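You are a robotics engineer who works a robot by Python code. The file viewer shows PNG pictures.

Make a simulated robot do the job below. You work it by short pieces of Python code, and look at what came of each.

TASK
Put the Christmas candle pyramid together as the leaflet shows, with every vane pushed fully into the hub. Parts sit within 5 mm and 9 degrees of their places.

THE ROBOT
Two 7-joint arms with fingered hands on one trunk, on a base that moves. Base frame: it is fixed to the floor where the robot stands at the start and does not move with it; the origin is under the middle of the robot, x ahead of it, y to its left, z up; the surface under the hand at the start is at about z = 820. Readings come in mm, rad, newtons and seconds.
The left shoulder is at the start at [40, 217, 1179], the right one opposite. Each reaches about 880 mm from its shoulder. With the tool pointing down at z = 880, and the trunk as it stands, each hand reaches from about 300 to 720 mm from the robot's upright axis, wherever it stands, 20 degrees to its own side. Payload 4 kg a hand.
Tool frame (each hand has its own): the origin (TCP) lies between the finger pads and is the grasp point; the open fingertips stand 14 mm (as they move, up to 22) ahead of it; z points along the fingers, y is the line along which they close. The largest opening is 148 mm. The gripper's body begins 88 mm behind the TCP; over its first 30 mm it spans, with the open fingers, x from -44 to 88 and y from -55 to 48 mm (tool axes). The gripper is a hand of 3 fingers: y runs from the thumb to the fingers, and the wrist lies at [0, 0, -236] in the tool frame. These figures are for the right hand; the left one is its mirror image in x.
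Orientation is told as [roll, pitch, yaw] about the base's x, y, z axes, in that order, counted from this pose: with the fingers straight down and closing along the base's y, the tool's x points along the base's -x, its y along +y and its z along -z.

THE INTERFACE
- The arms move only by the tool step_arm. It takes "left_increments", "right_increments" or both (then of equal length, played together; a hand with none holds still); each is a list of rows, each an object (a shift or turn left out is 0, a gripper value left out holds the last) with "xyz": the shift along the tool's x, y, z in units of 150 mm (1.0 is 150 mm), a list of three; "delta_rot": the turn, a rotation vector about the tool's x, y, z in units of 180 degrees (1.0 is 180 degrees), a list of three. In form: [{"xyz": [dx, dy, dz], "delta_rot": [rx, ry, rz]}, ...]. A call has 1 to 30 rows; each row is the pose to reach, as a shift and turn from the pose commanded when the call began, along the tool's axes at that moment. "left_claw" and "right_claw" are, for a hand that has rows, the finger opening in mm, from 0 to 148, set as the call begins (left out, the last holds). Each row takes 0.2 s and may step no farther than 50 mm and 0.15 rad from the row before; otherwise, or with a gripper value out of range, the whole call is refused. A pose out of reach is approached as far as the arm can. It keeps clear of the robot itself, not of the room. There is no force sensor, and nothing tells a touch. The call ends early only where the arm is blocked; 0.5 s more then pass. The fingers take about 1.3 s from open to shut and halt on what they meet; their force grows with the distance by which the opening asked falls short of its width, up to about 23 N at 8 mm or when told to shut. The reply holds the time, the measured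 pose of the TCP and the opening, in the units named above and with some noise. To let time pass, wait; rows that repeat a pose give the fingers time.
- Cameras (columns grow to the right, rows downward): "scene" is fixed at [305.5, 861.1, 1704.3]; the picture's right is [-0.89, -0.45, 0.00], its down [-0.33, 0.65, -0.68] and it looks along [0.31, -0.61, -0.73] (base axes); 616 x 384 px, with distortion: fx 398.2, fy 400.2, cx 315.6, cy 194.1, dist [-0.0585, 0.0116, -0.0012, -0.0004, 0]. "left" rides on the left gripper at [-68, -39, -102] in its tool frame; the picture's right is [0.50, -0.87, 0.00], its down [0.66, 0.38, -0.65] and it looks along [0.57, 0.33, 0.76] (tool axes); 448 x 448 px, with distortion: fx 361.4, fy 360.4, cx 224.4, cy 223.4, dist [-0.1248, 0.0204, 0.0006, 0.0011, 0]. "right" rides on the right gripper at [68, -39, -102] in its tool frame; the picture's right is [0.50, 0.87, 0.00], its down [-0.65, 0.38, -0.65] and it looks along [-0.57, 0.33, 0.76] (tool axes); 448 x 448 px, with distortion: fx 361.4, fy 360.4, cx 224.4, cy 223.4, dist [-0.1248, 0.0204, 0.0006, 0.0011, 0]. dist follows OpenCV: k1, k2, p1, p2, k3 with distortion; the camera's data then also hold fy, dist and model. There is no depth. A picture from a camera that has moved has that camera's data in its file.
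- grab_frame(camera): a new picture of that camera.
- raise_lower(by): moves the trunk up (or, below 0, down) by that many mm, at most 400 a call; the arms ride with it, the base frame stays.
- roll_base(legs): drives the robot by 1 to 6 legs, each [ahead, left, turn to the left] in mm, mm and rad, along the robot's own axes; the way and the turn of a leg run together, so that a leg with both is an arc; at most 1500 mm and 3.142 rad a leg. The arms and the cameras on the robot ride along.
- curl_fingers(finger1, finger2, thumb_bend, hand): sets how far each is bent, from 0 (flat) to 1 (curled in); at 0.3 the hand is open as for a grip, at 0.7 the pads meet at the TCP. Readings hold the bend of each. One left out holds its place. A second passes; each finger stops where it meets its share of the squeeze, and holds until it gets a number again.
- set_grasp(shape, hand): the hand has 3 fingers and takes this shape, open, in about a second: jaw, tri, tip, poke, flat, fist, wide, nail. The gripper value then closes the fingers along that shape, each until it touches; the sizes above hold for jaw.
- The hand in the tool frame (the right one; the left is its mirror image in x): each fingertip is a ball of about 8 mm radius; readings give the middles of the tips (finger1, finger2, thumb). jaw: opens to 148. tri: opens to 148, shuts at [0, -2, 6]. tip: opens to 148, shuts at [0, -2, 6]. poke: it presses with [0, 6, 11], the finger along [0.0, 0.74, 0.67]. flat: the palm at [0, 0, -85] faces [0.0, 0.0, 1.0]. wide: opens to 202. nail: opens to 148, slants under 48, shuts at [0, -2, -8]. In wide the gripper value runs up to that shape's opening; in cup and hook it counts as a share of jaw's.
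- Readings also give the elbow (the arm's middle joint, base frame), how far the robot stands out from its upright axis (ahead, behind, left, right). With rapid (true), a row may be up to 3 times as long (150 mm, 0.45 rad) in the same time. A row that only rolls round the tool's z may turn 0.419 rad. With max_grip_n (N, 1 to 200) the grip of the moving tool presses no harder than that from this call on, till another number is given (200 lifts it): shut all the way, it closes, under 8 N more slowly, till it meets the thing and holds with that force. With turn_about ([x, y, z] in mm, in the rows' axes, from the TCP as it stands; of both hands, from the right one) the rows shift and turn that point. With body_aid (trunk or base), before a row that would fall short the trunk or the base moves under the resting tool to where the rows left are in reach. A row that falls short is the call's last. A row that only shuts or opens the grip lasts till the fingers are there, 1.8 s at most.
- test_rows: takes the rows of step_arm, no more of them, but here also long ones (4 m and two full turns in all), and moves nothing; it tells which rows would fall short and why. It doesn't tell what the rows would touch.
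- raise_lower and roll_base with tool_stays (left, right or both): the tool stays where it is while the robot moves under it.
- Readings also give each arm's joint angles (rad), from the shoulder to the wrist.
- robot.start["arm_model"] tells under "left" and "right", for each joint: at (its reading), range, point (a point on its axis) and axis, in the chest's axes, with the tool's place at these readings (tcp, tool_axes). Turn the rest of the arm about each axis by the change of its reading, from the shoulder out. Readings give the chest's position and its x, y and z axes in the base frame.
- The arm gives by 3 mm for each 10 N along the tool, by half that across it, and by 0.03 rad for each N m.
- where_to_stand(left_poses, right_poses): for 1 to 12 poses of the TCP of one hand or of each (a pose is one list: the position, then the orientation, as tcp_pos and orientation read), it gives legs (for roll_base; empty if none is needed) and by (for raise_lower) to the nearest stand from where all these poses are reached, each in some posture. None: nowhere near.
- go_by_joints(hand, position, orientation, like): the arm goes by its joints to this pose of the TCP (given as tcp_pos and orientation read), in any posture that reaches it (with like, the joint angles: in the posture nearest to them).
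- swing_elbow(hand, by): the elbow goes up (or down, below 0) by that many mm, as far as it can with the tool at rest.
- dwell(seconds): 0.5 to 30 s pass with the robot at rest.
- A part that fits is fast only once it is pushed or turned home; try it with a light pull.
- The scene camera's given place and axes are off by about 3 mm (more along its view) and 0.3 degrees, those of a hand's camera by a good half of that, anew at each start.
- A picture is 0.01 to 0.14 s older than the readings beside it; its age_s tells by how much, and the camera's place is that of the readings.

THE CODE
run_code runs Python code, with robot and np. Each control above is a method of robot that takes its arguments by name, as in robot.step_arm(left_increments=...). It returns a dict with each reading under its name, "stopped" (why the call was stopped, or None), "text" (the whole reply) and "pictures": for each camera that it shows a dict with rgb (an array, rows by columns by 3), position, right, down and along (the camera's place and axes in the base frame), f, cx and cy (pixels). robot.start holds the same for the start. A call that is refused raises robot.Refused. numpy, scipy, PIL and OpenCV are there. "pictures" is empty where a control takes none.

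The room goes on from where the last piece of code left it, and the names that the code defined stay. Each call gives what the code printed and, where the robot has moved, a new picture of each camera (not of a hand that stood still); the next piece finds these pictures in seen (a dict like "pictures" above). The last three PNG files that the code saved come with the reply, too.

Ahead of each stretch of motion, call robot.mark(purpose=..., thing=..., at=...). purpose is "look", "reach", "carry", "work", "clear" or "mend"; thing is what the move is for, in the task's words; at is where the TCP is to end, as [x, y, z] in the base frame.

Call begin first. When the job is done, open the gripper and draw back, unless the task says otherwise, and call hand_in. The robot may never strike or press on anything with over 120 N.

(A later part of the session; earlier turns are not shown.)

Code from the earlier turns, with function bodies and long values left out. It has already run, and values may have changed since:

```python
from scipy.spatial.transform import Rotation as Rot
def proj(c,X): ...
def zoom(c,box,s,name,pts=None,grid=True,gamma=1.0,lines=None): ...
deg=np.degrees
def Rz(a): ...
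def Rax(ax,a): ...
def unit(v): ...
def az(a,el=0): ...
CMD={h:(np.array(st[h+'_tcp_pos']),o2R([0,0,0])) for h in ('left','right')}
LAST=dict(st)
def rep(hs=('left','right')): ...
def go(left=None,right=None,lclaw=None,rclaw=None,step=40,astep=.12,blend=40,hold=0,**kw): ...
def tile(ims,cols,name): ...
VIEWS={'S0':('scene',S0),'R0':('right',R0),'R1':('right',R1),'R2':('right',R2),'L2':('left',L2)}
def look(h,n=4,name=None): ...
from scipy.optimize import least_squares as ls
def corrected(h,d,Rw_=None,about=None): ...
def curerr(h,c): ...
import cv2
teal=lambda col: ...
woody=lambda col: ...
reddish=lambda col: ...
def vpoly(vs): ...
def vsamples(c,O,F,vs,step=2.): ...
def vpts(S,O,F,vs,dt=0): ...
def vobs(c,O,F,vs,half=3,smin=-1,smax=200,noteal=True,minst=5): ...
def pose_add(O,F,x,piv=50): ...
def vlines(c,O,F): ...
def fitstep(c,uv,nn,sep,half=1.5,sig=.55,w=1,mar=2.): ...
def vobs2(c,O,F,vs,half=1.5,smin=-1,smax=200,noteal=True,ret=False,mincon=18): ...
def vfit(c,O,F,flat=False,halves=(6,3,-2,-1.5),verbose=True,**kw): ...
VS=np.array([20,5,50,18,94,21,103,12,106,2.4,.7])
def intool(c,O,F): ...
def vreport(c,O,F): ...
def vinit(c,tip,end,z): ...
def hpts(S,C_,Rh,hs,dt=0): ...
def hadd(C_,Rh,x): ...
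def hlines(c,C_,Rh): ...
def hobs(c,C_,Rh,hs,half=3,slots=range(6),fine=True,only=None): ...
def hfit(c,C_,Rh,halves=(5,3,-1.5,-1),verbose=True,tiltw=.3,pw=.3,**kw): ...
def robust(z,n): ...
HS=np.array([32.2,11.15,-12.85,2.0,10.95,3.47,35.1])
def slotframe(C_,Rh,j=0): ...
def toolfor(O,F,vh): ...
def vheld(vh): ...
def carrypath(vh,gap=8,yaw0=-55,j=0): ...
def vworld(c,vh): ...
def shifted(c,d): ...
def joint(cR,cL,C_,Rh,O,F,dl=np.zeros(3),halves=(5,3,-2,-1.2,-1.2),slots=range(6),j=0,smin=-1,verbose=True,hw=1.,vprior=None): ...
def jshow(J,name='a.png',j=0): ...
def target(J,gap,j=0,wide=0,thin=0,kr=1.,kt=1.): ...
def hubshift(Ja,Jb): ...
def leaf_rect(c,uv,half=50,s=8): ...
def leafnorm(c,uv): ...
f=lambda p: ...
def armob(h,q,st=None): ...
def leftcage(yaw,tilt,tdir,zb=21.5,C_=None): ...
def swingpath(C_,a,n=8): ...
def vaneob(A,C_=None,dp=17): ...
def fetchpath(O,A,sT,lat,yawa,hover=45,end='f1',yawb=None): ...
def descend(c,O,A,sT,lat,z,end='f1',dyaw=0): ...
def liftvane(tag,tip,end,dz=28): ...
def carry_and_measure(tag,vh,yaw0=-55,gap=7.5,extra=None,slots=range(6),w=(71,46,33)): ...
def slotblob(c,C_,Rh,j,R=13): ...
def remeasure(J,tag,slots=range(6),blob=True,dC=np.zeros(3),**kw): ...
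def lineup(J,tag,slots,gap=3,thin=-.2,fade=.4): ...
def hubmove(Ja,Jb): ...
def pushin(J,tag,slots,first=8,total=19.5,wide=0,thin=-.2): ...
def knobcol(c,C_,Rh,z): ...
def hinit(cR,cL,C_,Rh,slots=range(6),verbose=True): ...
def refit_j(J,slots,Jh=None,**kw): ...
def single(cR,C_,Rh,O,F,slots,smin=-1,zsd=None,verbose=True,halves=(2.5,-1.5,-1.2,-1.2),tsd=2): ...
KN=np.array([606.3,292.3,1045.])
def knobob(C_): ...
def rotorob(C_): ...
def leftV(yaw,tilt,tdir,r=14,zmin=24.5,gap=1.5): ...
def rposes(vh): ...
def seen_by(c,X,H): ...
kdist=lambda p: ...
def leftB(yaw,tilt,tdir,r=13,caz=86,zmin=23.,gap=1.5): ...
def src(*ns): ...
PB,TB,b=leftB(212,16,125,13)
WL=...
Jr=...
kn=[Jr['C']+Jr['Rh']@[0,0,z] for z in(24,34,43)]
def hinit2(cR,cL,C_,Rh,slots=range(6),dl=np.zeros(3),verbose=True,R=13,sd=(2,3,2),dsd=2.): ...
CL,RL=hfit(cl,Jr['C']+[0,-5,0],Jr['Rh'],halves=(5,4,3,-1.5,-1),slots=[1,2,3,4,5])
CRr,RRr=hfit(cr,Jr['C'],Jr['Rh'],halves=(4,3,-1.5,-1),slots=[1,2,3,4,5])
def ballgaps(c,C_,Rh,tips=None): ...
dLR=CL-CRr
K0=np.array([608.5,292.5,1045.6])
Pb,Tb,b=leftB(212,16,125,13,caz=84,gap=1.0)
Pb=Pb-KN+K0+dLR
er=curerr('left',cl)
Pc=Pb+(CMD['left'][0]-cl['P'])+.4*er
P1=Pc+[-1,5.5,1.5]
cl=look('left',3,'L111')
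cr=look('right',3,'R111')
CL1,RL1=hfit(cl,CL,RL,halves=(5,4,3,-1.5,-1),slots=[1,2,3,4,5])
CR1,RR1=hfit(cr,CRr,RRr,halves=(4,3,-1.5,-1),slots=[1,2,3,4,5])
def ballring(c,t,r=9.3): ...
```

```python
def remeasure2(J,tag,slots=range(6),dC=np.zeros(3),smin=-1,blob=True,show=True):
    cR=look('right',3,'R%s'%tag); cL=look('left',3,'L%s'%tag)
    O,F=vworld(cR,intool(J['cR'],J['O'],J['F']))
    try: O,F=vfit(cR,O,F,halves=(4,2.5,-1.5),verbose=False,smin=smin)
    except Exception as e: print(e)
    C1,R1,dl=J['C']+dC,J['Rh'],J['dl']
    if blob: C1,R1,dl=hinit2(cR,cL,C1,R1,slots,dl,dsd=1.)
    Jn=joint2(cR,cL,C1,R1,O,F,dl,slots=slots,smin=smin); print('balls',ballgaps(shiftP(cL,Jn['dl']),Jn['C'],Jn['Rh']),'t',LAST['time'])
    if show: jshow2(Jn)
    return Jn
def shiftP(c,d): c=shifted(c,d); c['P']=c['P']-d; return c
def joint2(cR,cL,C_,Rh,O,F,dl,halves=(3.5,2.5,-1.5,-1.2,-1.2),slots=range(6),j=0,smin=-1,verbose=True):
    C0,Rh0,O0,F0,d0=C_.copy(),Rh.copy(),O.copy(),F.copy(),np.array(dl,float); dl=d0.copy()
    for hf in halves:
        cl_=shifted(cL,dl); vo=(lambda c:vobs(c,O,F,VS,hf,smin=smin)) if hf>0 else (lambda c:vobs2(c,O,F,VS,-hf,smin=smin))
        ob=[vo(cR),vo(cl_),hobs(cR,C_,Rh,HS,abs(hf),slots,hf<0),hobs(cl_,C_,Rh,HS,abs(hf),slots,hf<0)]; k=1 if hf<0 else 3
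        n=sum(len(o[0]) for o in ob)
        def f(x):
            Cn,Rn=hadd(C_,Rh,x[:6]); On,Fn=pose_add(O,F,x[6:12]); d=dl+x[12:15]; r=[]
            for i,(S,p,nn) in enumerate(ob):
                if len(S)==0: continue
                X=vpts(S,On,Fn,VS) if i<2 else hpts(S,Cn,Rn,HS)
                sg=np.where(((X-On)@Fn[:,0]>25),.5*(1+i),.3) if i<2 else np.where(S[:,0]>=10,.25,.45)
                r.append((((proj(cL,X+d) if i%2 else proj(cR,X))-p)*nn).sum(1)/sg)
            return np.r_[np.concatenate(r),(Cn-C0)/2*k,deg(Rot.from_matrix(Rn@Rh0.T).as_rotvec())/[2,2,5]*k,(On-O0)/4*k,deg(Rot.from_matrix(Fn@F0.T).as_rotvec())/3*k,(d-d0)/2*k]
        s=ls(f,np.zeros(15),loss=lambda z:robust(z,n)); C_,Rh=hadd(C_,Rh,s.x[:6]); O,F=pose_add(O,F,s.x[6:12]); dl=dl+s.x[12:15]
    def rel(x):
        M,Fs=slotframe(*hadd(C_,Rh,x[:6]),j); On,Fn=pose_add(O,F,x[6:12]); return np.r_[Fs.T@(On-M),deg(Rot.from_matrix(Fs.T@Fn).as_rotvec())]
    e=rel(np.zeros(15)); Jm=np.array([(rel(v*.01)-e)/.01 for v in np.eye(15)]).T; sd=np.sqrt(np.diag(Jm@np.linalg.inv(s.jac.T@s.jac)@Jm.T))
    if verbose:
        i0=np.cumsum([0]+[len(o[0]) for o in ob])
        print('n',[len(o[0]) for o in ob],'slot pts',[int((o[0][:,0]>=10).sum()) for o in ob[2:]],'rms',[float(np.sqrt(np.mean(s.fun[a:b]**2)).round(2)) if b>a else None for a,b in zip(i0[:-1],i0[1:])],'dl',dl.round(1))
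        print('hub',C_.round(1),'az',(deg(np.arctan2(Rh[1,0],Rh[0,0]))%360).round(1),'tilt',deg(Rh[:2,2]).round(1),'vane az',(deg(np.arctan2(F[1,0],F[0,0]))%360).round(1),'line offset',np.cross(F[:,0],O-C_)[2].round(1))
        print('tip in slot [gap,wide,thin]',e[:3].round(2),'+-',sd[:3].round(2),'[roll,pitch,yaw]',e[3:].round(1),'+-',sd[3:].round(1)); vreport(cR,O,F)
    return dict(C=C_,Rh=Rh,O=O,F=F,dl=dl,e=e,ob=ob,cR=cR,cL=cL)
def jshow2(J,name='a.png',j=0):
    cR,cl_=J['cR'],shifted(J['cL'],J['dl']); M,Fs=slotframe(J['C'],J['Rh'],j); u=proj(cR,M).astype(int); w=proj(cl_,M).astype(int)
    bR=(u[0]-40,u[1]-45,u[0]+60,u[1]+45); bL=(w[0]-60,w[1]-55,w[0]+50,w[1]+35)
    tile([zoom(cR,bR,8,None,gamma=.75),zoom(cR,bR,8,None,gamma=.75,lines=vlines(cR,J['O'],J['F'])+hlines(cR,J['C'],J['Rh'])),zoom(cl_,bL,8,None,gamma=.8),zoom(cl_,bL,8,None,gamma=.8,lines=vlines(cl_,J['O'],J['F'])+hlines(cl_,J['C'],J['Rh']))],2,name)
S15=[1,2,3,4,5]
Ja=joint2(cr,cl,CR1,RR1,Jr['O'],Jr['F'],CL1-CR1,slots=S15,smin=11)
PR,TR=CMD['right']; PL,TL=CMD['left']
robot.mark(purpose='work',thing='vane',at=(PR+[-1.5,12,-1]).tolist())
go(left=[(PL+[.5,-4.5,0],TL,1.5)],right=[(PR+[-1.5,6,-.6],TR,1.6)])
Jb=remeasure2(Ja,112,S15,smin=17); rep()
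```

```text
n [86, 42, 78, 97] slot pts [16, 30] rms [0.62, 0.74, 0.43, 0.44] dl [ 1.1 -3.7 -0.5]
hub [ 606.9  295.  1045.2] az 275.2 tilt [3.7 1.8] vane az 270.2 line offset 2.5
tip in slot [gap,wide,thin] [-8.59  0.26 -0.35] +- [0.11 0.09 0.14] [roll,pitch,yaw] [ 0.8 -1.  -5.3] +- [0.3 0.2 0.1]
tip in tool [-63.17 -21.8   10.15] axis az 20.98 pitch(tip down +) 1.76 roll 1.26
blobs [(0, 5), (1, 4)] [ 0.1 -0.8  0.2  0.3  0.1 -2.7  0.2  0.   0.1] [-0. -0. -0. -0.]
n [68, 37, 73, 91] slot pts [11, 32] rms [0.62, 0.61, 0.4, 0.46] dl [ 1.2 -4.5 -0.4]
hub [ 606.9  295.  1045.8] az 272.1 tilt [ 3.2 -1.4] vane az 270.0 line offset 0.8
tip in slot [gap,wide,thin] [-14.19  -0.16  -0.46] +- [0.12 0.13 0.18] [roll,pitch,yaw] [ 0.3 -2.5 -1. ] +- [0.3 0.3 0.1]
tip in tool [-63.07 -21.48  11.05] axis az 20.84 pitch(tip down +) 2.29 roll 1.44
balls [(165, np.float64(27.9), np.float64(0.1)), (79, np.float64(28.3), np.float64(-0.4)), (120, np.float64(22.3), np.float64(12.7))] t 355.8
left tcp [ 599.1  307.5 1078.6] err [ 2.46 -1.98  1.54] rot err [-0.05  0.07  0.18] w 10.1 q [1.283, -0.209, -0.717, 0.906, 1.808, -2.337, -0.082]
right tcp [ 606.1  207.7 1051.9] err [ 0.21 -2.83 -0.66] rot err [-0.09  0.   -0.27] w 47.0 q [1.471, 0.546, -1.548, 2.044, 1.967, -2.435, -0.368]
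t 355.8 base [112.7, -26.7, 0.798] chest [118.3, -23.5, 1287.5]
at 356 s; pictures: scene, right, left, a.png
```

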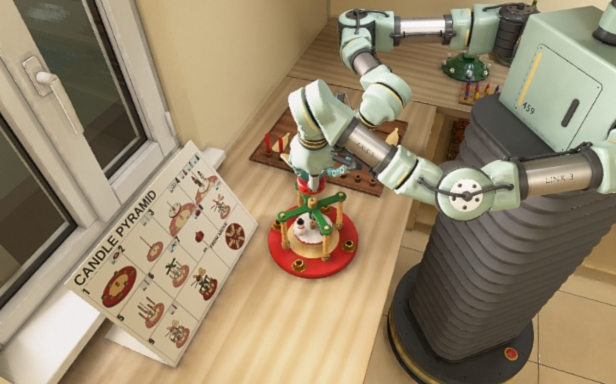

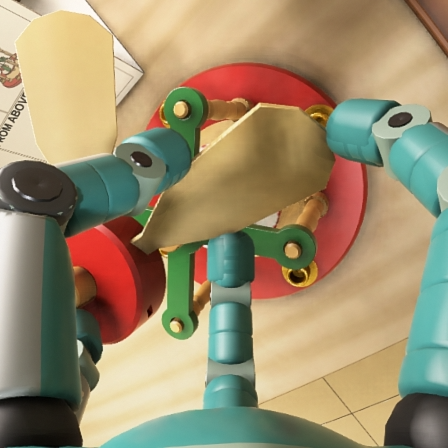

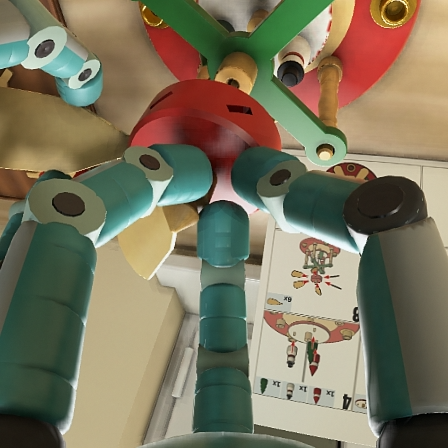

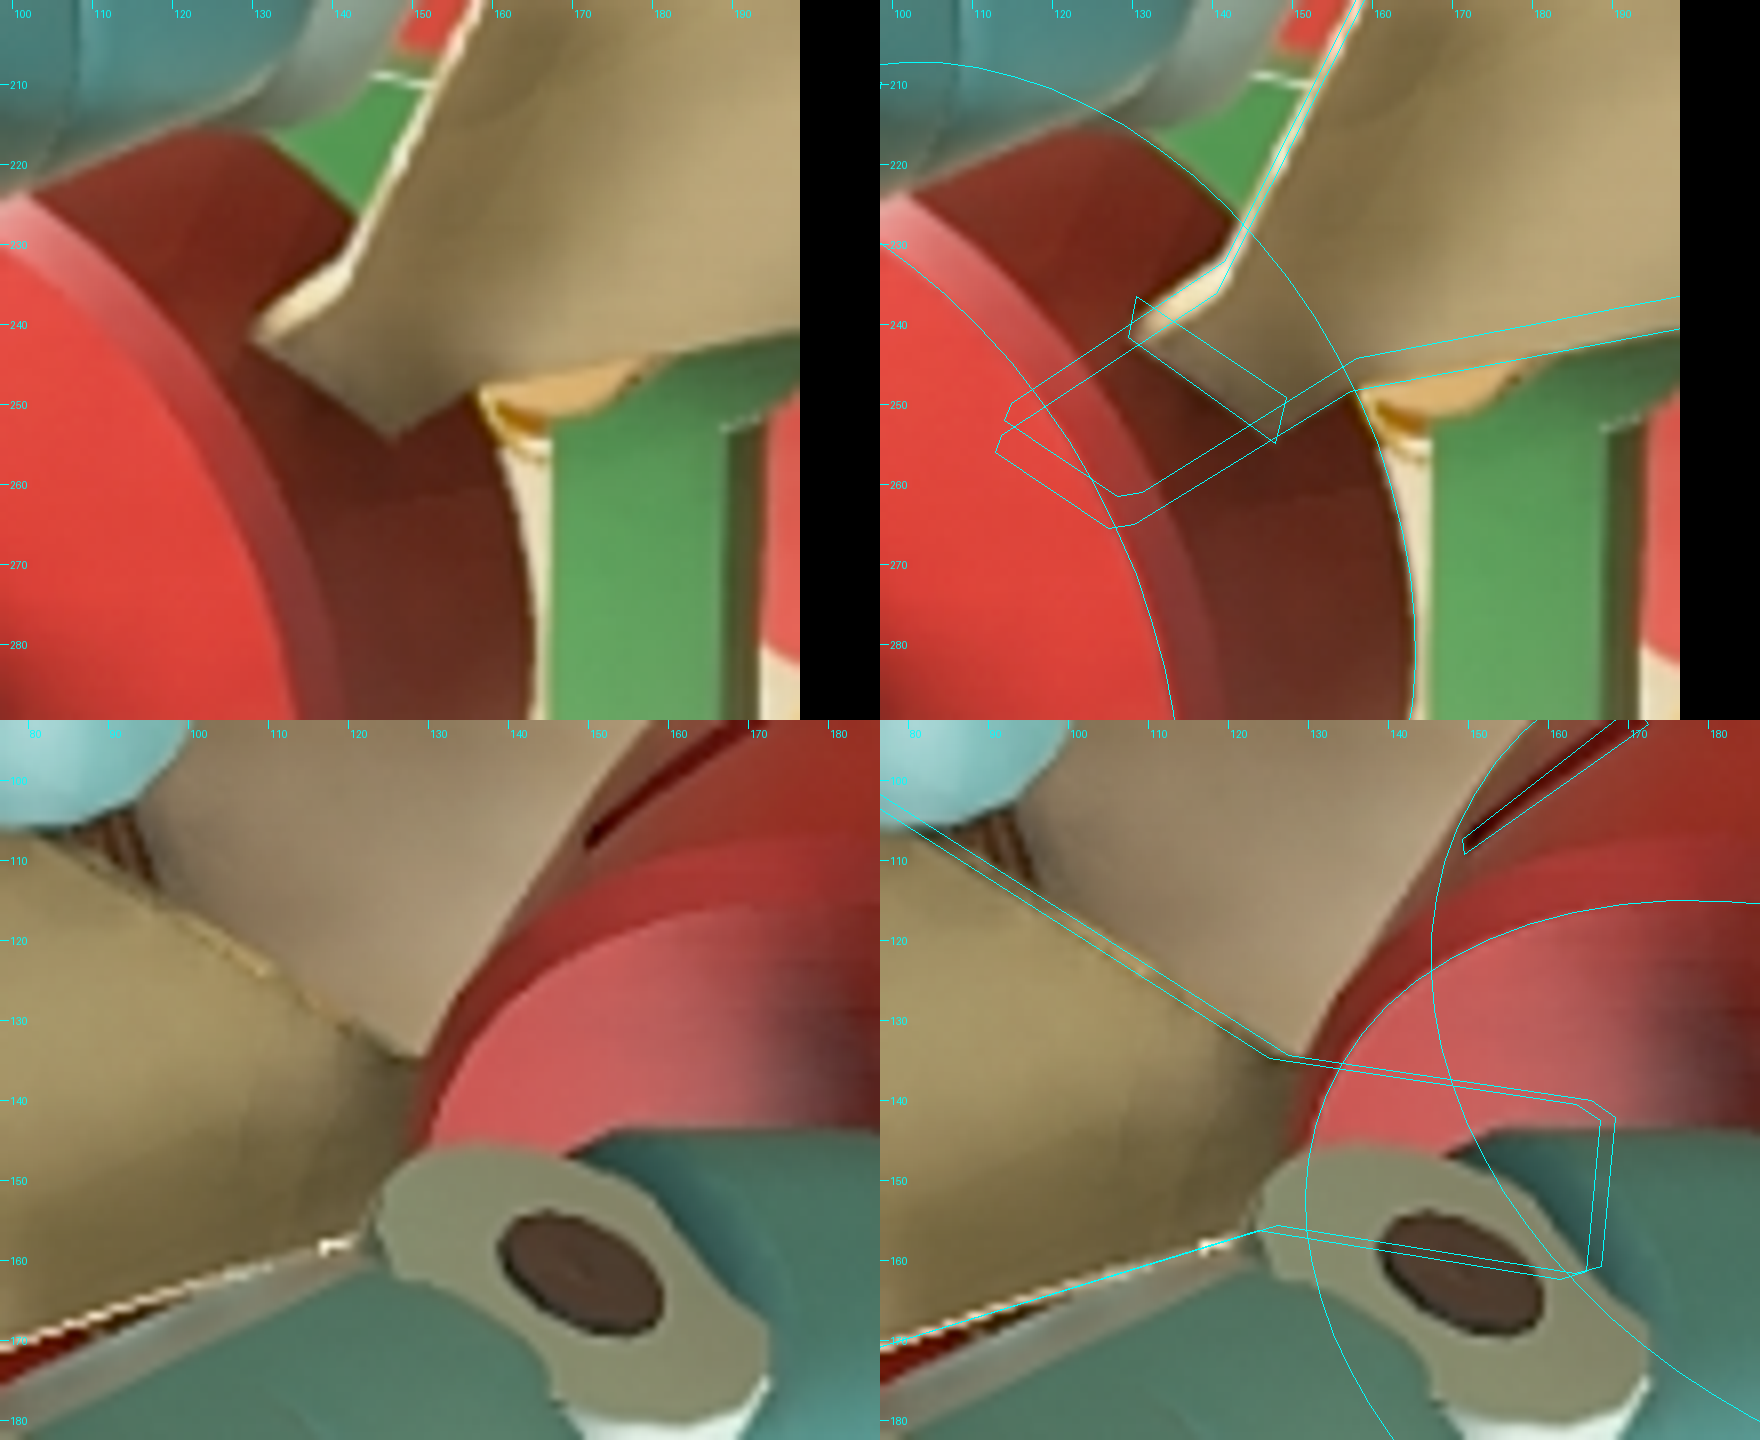

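```python
PR,TR=CMD['right']
robot.mark(purpose='work',thing='vane',at=(PR+[-.5,8,-1]).tolist())
go(right=[(PR+[-.5,8,-1.],TR,1.6)])
Jc=remeasure2(Jb,113,S15,smin=22); rep(); print(LAST['right_fingertips'],LAST['left_fingertips'])
```

```text
blobs [(1, 4)] [-0.3  1.1 -0.3 -0.1 -0.1 -1.4 -0.1  0.1 -0.1] [-0.  0.]
n [59, 37, 57, 82] slot pts [0, 29] rms [0.79, 0.55, 0.51, 0.47] dl [ 1.8 -4.5 -0.1]
hub [ 606.6  297.1 1045. ] az 272.5 tilt [ 2.6 -2.1] vane az 270.4 line offset 0.6
tip in slot [gap,wide,thin] [-18.45  -0.13  -0.41] +- [0.17 0.19 0.27] [roll,pitch,yaw] [ 3.4 -4.   0.2] +- [0.4 0.3 0.2]
tip in tool [-61.57 -21.62  10.34] axis az 19.93 pitch(tip down +) 2.91 roll 5.0
balls [(171, np.float64(27.9), np.float64(0.6)), (77, np.float64(29.7), np.float64(-0.9)), (122, np.float64(22.9), np.float64(11.6))] t 357.8
left tcp [ 599.   307.8 1079. ] err [ 2.36 -1.68  1.94] rot err [-0.02  0.02  0.23] w 9.6 q [1.285, -0.208, -0.717, 0.906, 1.808, -2.335, -0.082]
right tcp [ 605.3  217.4 1052.3] err [-0.09 -1.13  0.74] rot err [ 0.14  0.03 -0.26] w 49.1 q [1.466, 0.529, -1.543, 2.016, 1.957, -2.431, -0.38]
t 357.8 base [112.7, -26.7, 0.798] chest [118.1, -23.7, 1287.5]
[[40.8, 23.2, 5.9], [-23.8, 17.5, 7.2], [0.0, -25.9, 5.4]] [[-11.8, 5.5, 6.5], [11.4, 6.6, 5.8], [0.8, -12.8, 5.9]]
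at 358 s; pictures: scene, right, a.png
```

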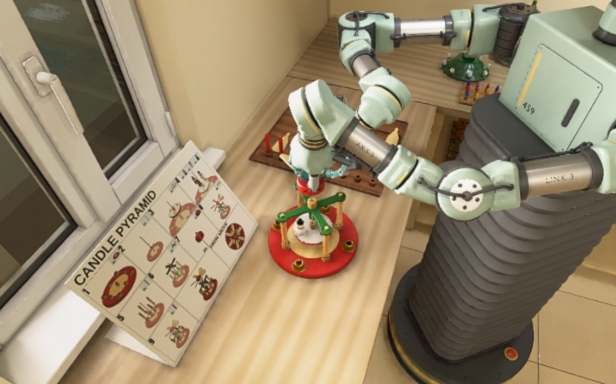

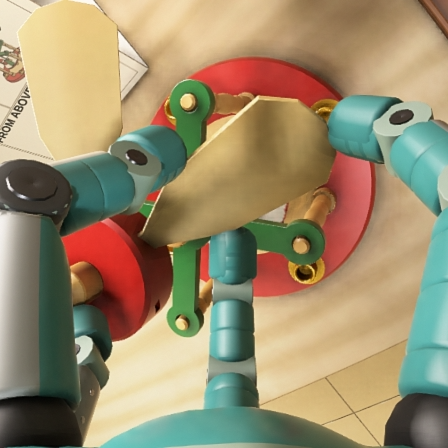

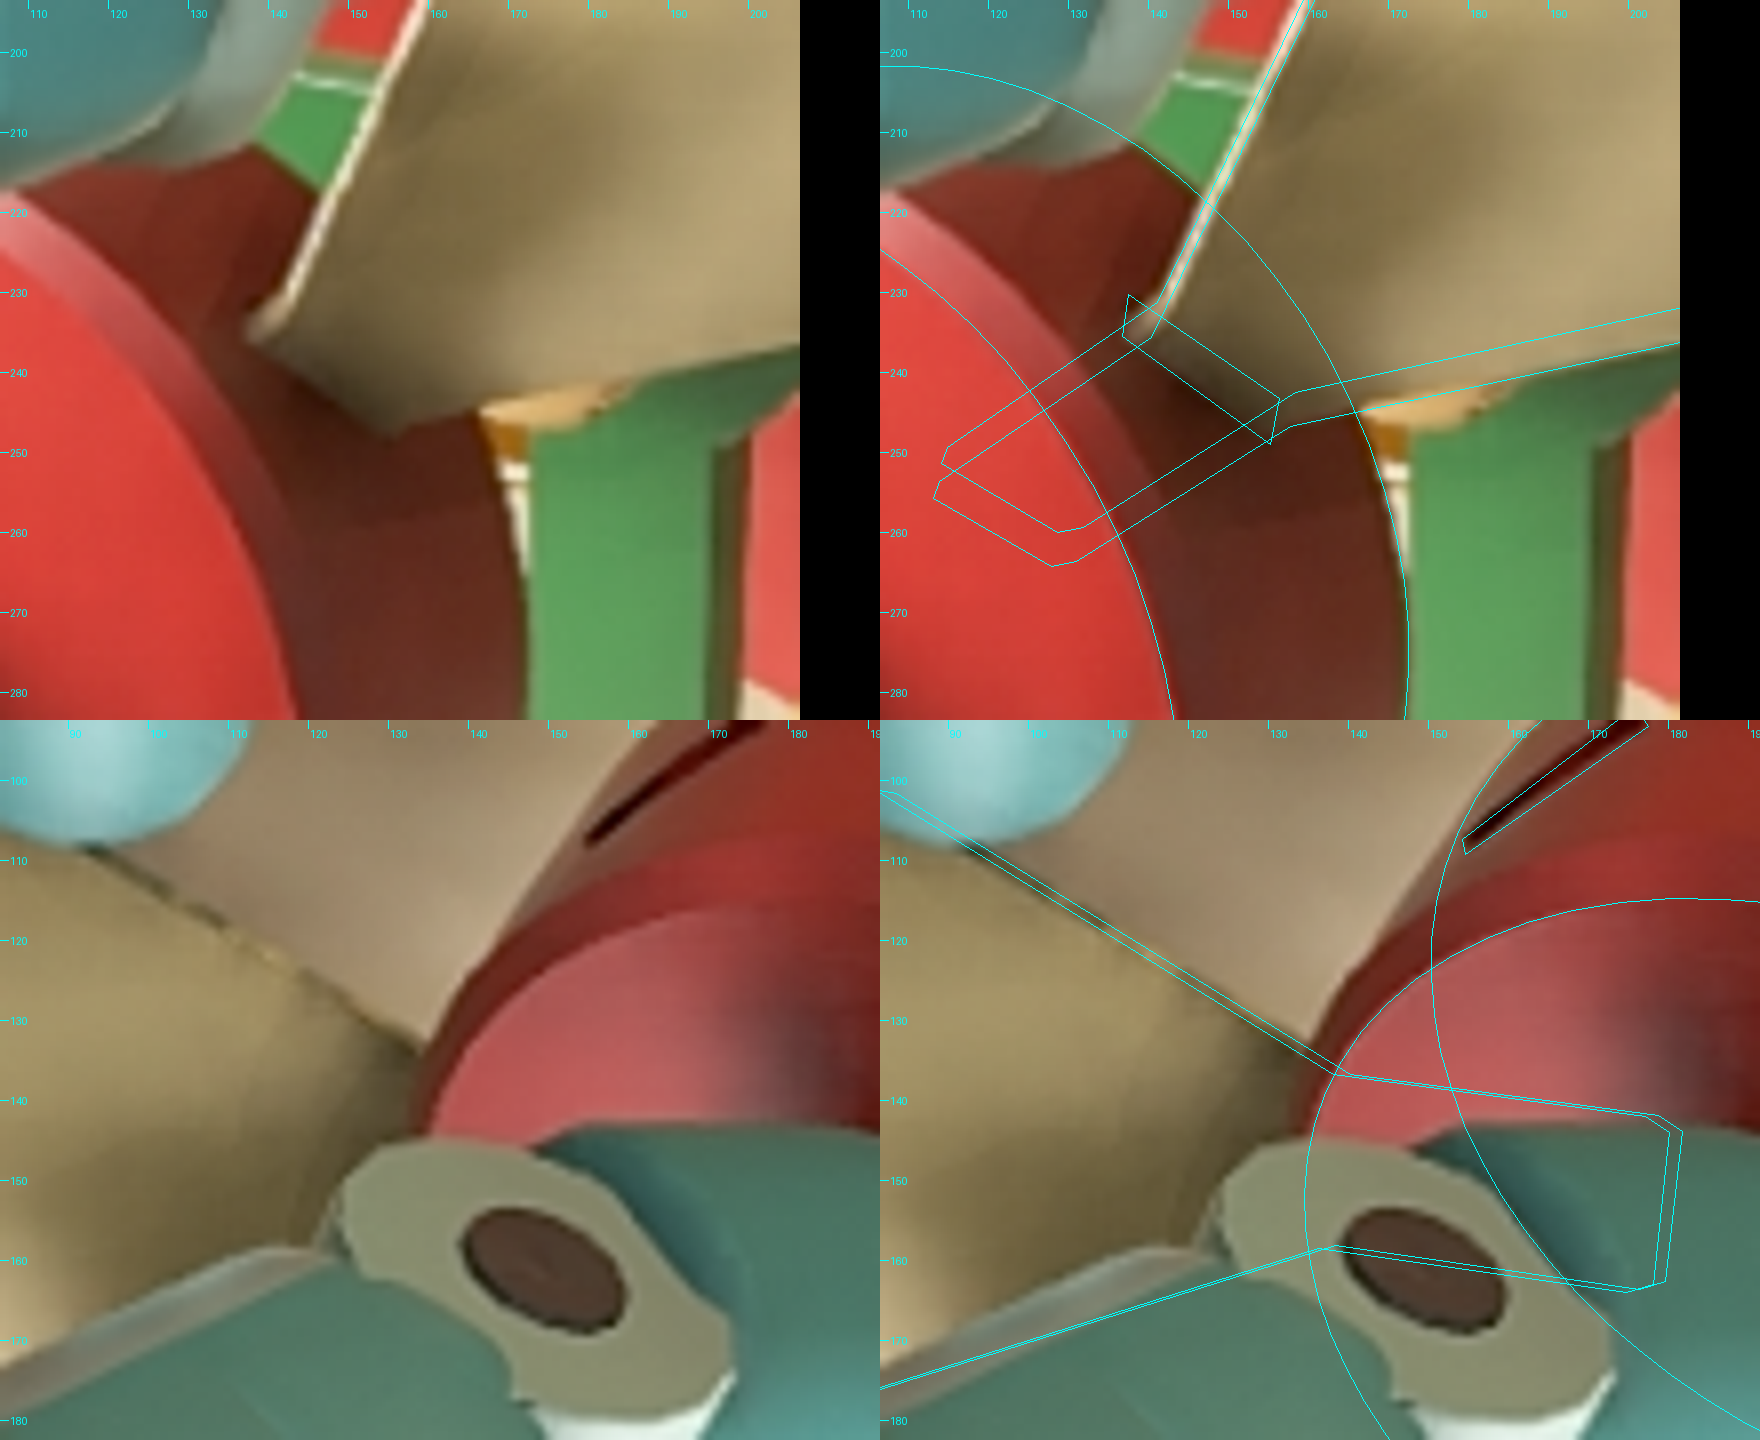

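```python
M,Fs=slotframe(Jc['C'],Jc['Rh'])
print(deg(Rot.from_matrix(Fs@Jc['F'].T).as_rotvec()), 'vane elevation',deg(np.arcsin(Jc['F'][2,0])),'slot elevation',deg(np.arcsin(Fs[2,0])))
Rw=Rot.from_rotvec(Rot.from_matrix(Fs@Jc['F'].T).as_rotvec()*[1.1,.6,1]).as_matrix()
dP=CMD['right'][0]-Jc['cR']['P']
P1,T1=corrected('right',-Fs[:,0]*1.5+[0,0,-.4],Rw,M+dP)
print(P1-CMD['right'][0])
robot.mark(purpose='work',thing='vane',at=P1.tolist())
go(right=[(P1,T1,1.5)],astep=.02)
Jd=remeasure2(Jc,114,S15,smin=22); rep(); print(LAST['right_fingertips'],LAST['left_fingertips'])
```

```text
[3.29 3.42 2.12] vane elevation 1.1232823952380302 slot elevation -2.250468492627866
[ 1.92  1.01 -3.25]
blobs [(1, 4)] [-0.5  0.2 -0.3 -0.1 -0.2  0.6 -0.1  0.  -0.1] [-0.  0.]
n [68, 39, 59, 73] slot pts [0, 18] rms [0.55, 0.35, 0.41, 0.57] dl [ 0.9 -3.8 -0.4]
hub [ 606.6  297.  1045.9] az 273.4 tilt [ 2.2 -2.6] vane az 272.0 line offset 0.4
tip in slot [gap,wide,thin] [-18.42  -0.53  -0.9 ] +- [0.14 0.15 0.2 ] [roll,pitch,yaw] [ 0.3 -2.6  0. ] +- [0.3 0.3 0.2]
tip in tool [-60.22 -21.05  12.59] axis az 19.72 pitch(tip down +) 4.97 roll 4.19
balls [(172, np.float64(28.9), np.float64(-0.4)), (70, np.float64(29.2), np.float64(-0.7)), (121, np.float64(22.3), np.float64(10.9))] t 359.5
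left tcp [ 598.9  307.9 1078.9] err [ 2.26 -1.58  1.84] rot err [0.08 0.08 0.23] w 11.3 q [1.285, -0.208, -0.717, 0.904, 1.806, -2.335, -0.084]
right tcp [ 606.5  217.1 1049.4] err [-0.82 -2.44  1.09] rot err [-0.09 -0.09 -0.11] w 49.4 q [1.398, 0.574, -1.454, 2.053, 1.869, -2.386, -0.473]
t 359.5 base [112.7, -26.8, 0.798] chest [117.9, -24.1, 1287.6]
[[40.7, 24.5, 6.0], [-23.1, 17.4, 8.9], [0.0, -24.5, 6.2]] [[-11.3, 6.3, 5.3], [12.6, 6.8, 5.7], [0.8, -12.8, 5.9]]
at 360 s; pictures: scene, right, a.png
```

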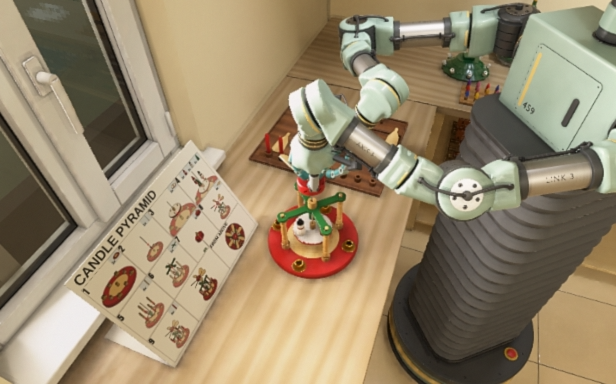

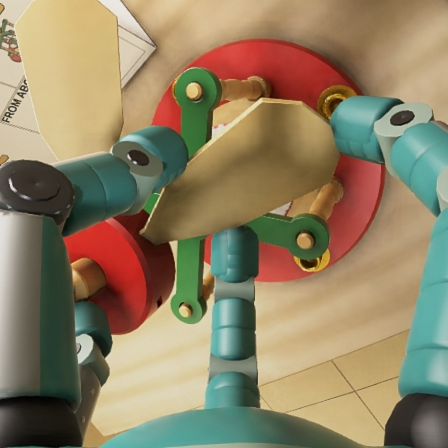

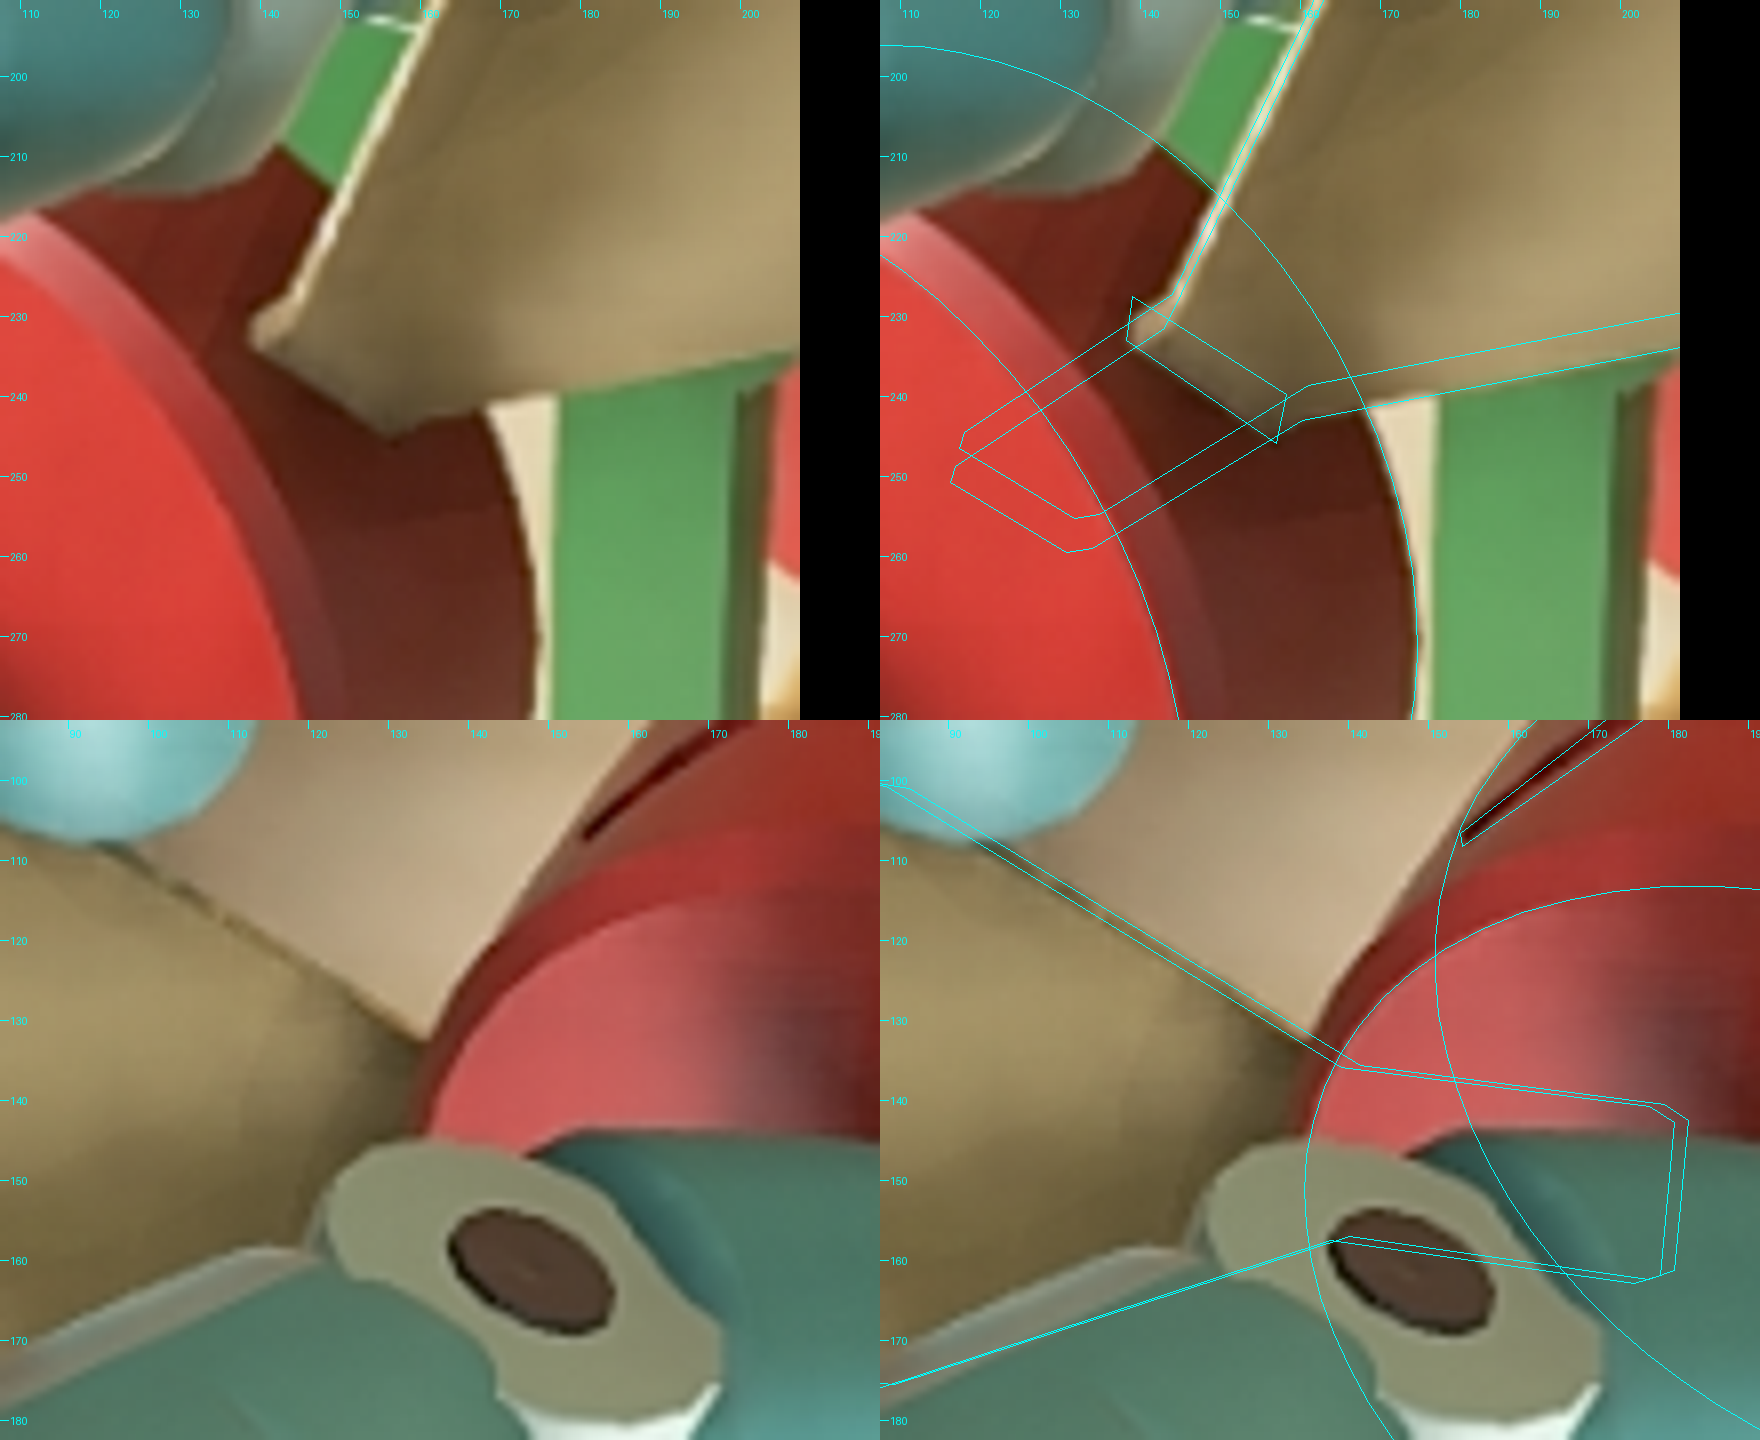

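```python
def flow(a,b,box):
    x0,y0,x1,y1=box; A=cv2.cvtColor(a['rgb'],cv2.COLOR_RGB2GRAY).astype(np.float32); B_=cv2.cvtColor(b['rgb'],cv2.COLOR_RGB2GRAY).astype(np.float32)
    m=np.zeros(A.shape,np.uint8); m[y0:y1,x0:x1]=1
    Wm=np.array([[1,0,x0],[0,1,y0]],np.float32)
    try: cc_,Wm=cv2.findTransformECC(A[y0:y1,x0:x1],B_,Wm,cv2.MOTION_TRANSLATION,(3,100,1e-5),None,3)
    except Exception as e: return None
    return (Wm[:,2]-[x0,y0]).round(2),round(cc_,3)
for a,b in((L112,L113),(L112,L114)):
    print('leaflet',flow(a,b,(260,240,350,400)),'holder',flow(a,b,(365,0,425,40)),'f2',flow(a,b,(195,195,252,300)),'f2mid',flow(a,b,(195,300,252,400)),'f1',flow(a,b,(130,140,215,200)),'th',flow(a,b,(232,160,310,205)),'post',flow(a,b,(305,135,340,160)))
tile([zoom(L112,(100,0,448,300),2.5,None),zoom(L114,(100,0,448,300),2.5,None)],2,'a.png')
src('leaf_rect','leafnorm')
print([ (k,VIEWS[k][0]) for k in VIEWS][-60:])
```

```text
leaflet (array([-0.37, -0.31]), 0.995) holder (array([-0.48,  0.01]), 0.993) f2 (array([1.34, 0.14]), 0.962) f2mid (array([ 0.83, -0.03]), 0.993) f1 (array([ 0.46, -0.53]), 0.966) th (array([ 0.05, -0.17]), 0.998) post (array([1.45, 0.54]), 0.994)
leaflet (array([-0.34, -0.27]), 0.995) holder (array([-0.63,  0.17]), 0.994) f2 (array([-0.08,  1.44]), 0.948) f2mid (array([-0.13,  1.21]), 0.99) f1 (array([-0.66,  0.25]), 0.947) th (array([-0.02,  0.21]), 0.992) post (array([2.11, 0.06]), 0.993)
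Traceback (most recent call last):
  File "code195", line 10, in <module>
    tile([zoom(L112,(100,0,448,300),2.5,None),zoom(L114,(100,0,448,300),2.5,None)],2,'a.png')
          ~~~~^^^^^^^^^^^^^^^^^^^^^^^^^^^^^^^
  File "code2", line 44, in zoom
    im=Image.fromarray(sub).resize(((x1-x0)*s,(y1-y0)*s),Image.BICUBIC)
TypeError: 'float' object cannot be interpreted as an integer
at 360 s; pictures: none, as the robot has not moved
```

```python
M,Fs=slotframe(Jd['C'],Jd['Rh']); dP=CMD['right'][0]-Jd['cR']['P']
Rw=Rax(az(273+90),2.5); print((Rw@Fs[:,0]-Fs[:,0]))
P1,T1=corrected('right',-Fs[:,0]*2.0+[0,0,-.8],Rw,M+dP)
print(P1-CMD['right'][0])
robot.mark(purpose='work',thing='vane',at=P1.tolist())
go(right=[(P1,T1,1.5)],astep=.02)
Je=remeasure2(Jd,115,S15,smin=22); rep(); print(LAST['right_fingertips'],LAST['left_fingertips'])
a,b=L112,L115; print('leaflet',flow(a,b,(260,240,350,400)),'holder',flow(a,b,(365,0,425,40)),'f2',flow(a,b,(195,195,252,300)),'post',flow(a,b,(305,135,340,160)))
```

```text
[-0.    0.   -0.04]
[-0.11  1.79 -2.73]
blobs [(1, 4)] [ 1.3 -2.   1.   0.3  0.6  1.3  0.3 -0.2  0.3] [ 0. -0.]
n [17, 20, 42, 63] slot pts [0, 18] rms [1.0, 0.43, 0.62, 0.98] dl [ 2.4 -6.6 -3.3]
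hub [ 608.   294.  1045.2] az 268.9 tilt [ 4.5 -2.5] vane az 276.0 line offset -9.2
tip in slot [gap,wide,thin] [-19.11 -16.17 -11.76] +- [0.4  0.67 1.14] [roll,pitch,yaw] [-21.3 -11.9  11.8] +- [0.8 1.  0.4]
tip in tool [-59.66  -4.09  23.59] axis az 8.21 pitch(tip down +) 16.59 roll -21.35
balls [(156, np.float64(29.2), np.float64(4.0)), (90, np.float64(31.7), np.float64(4.2)), (121, np.float64(24.3), np.float64(17.3))] t 360.8
left tcp [ 599.   307.2 1078.4] err [ 2.36 -2.28  1.34] rot err [-0.08  0.11  0.12] w 11.1 q [1.274, -0.209, -0.717, 0.908, 1.796, -2.328, -0.091]
right tcp [ 606.1  219.6 1046.5] err [-1.11 -1.73  0.92] rot err [-0.18 -0.25  0.06] w 43.4 q [1.333, 0.586, -1.401, 2.077, 1.805, -2.388, -0.478]
t 360.8 base [112.7, -26.7, 0.798] chest [117.6, -24.3, 1293.1]
[[35.4, 22.7, 5.5], [-19.0, 13.6, 5.7], [0.0, -24.5, 6.2]] [[-10.5, 5.9, 7.0], [10.3, 5.6, 5.4], [0.8, -12.8, 5.9]]
leaflet (array([0.48, 0.2 ]), 0.996) holder (array([0.43, 0.23]), 0.994) f2 (array([-1.11, -0.12]), 0.897) post (array([ 0.45, -0.29]), 0.995)
at 361 s; pictures: scene, right, a.png
```

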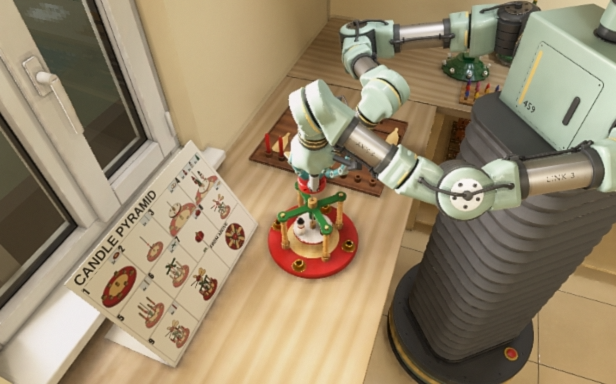

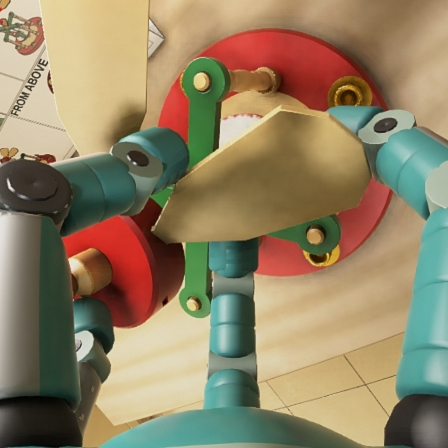

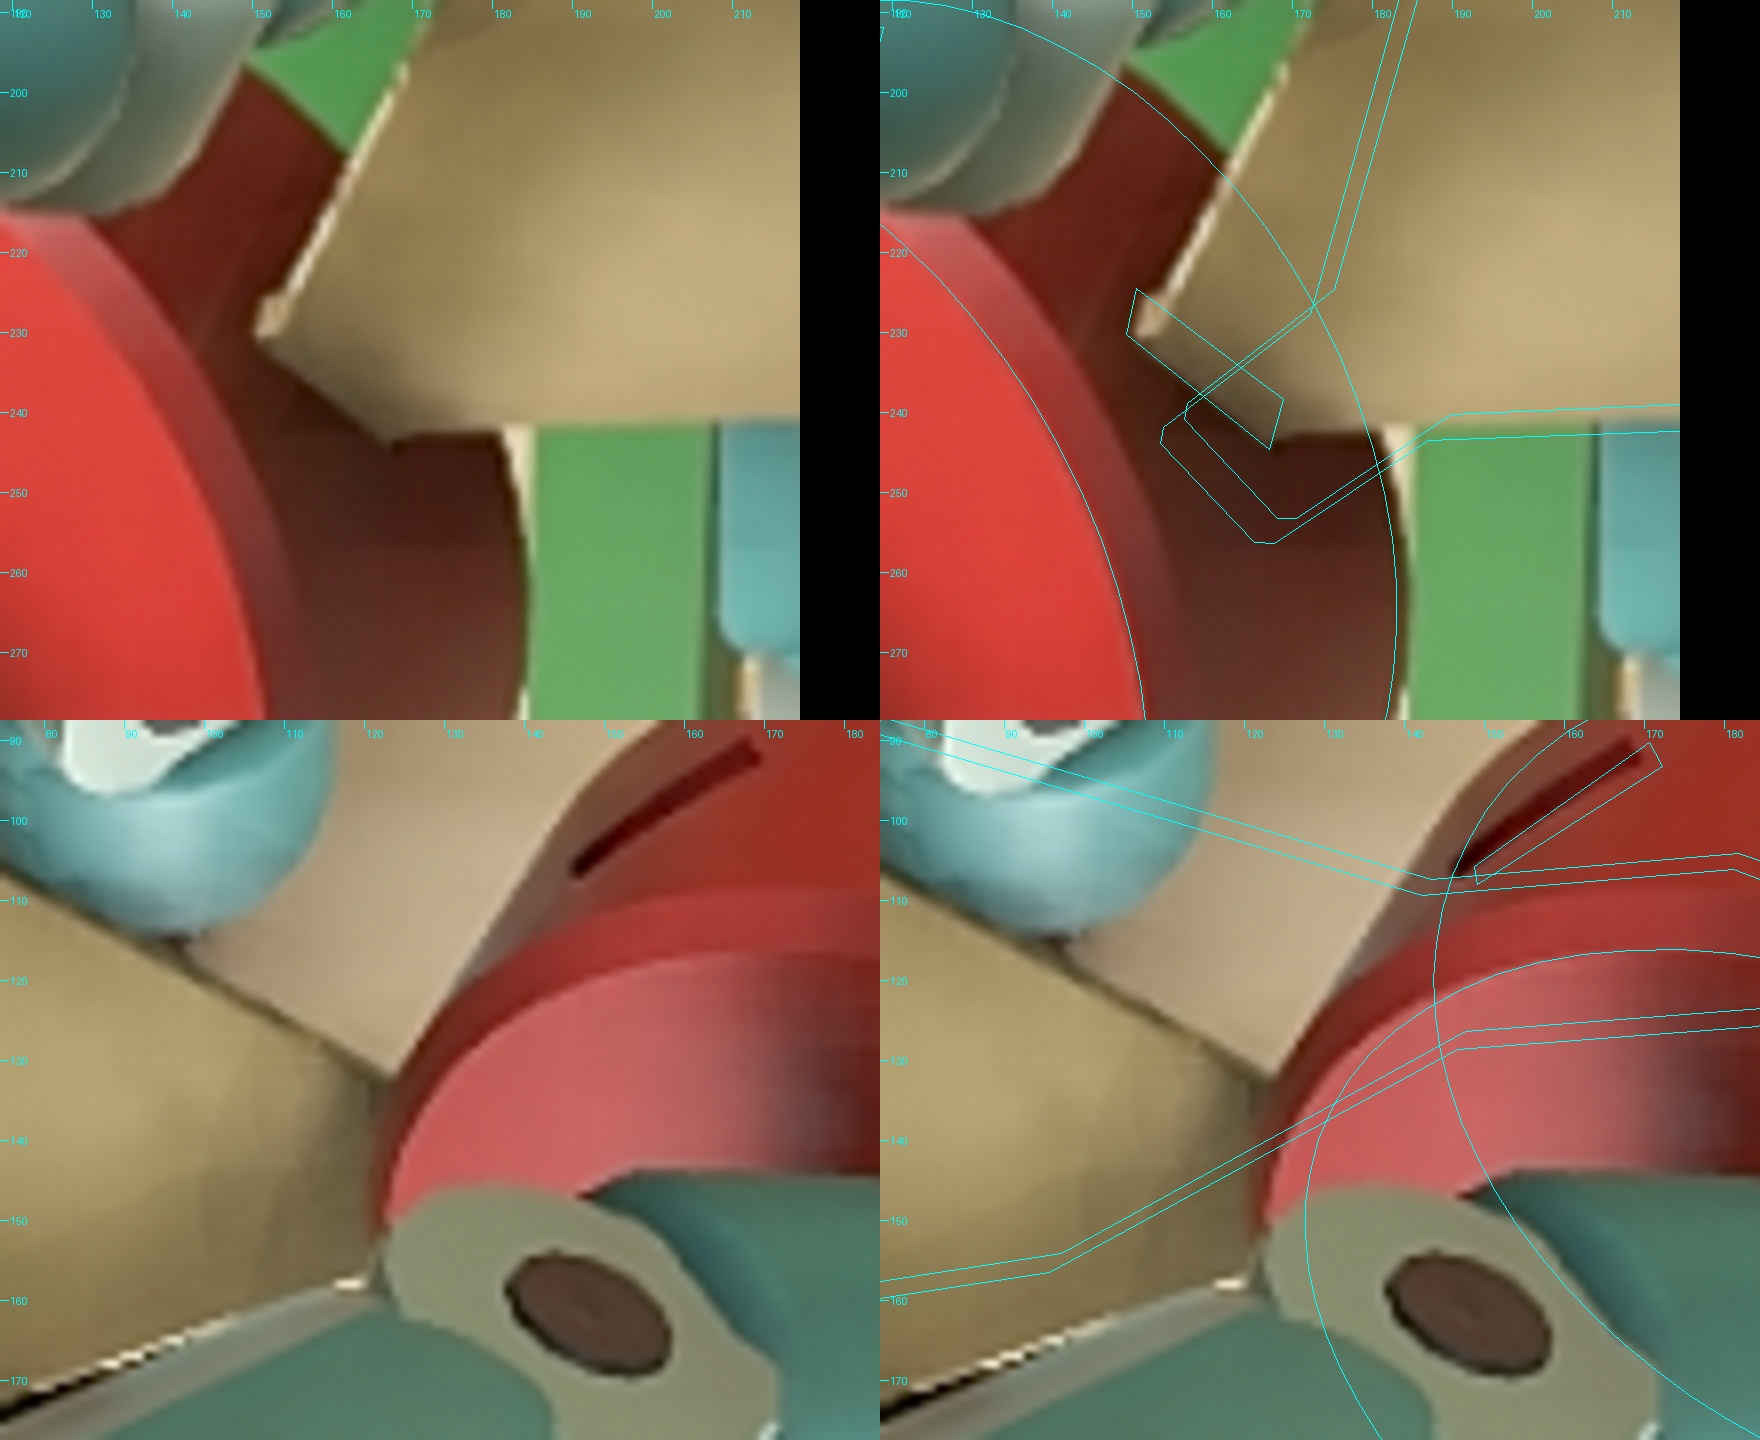

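```python
cR,cL=R115,L115
CLx,RLx=hfit(cL,Jd['C']+Jd['dl']+[0,-2,0],Rz(-5)@Jd['Rh'],halves=(5,4,3,-1.5,-1),slots=S15)
CRx,RRx=hfit(cR,Jd['C']+[0,-2,0],RLx,halves=(5,4,3,-1.5,-1),slots=S15)
M,Fs=slotframe(CRx,RLx); O,F=vfit(cR,M-Fs[:,0]*18.5,Fs,halves=(8,6,4,2.5,-1.5),smin=20)
Je=joint2(cR,cL,CRx,RLx,O,F,CLx-CRx,slots=S15,smin=20); jshow2(Je)
zoom(cR,(100,60,420,300),5,'b.png',lines=vlines(cR,Je['O'],Je['F'])+hlines(cR,Je['C'],Je['Rh']))
print([ (Je['F'].T@(cR['P']+cR['T']@np.array(t)-Je['O'])).round(1) for t in LAST['right_fingertips']])
```

```text
hub [ 610.25  287.46 1043.93] az 261.6 tilt [-3.7  0.5] n 52 9 rms 0.47
hub [ 608.37  292.16 1045.66] az 268.5 tilt [ 4.1 -0.3] n 53 0 rms 0.4
n 38 rms 0.47 sd [0.3  0.21 0.69 0.7  0.91 0.39]
n [35, 4, 22, 72] slot pts [0, 21] rms [0.76, 0.66, 1.17, 1.49] dl [ 1.7 -4.8 -1.9]
hub [ 608.2  290.9 1045.2] az 260.3 tilt [-2.4  1.2] vane az 259.6 line offset 2.1
tip in slot [gap,wide,thin] [-7.   10.66 10.19] +- [0.25 0.25 0.41] [roll,pitch,yaw] [-29.   34.5 -15. ] +- [0.6 0.5 0.5]
tip in tool [-40.98 -20.62  -5.  ] axis az 45.89 pitch(tip down +) -19.03 roll -19.39
[array([83.1, 16.9, 25.1]), array([41.2, -8.5, -0.1]), array([28. , 30.8,  9.2])]
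at 361 s; pictures: a.png, b.png
```

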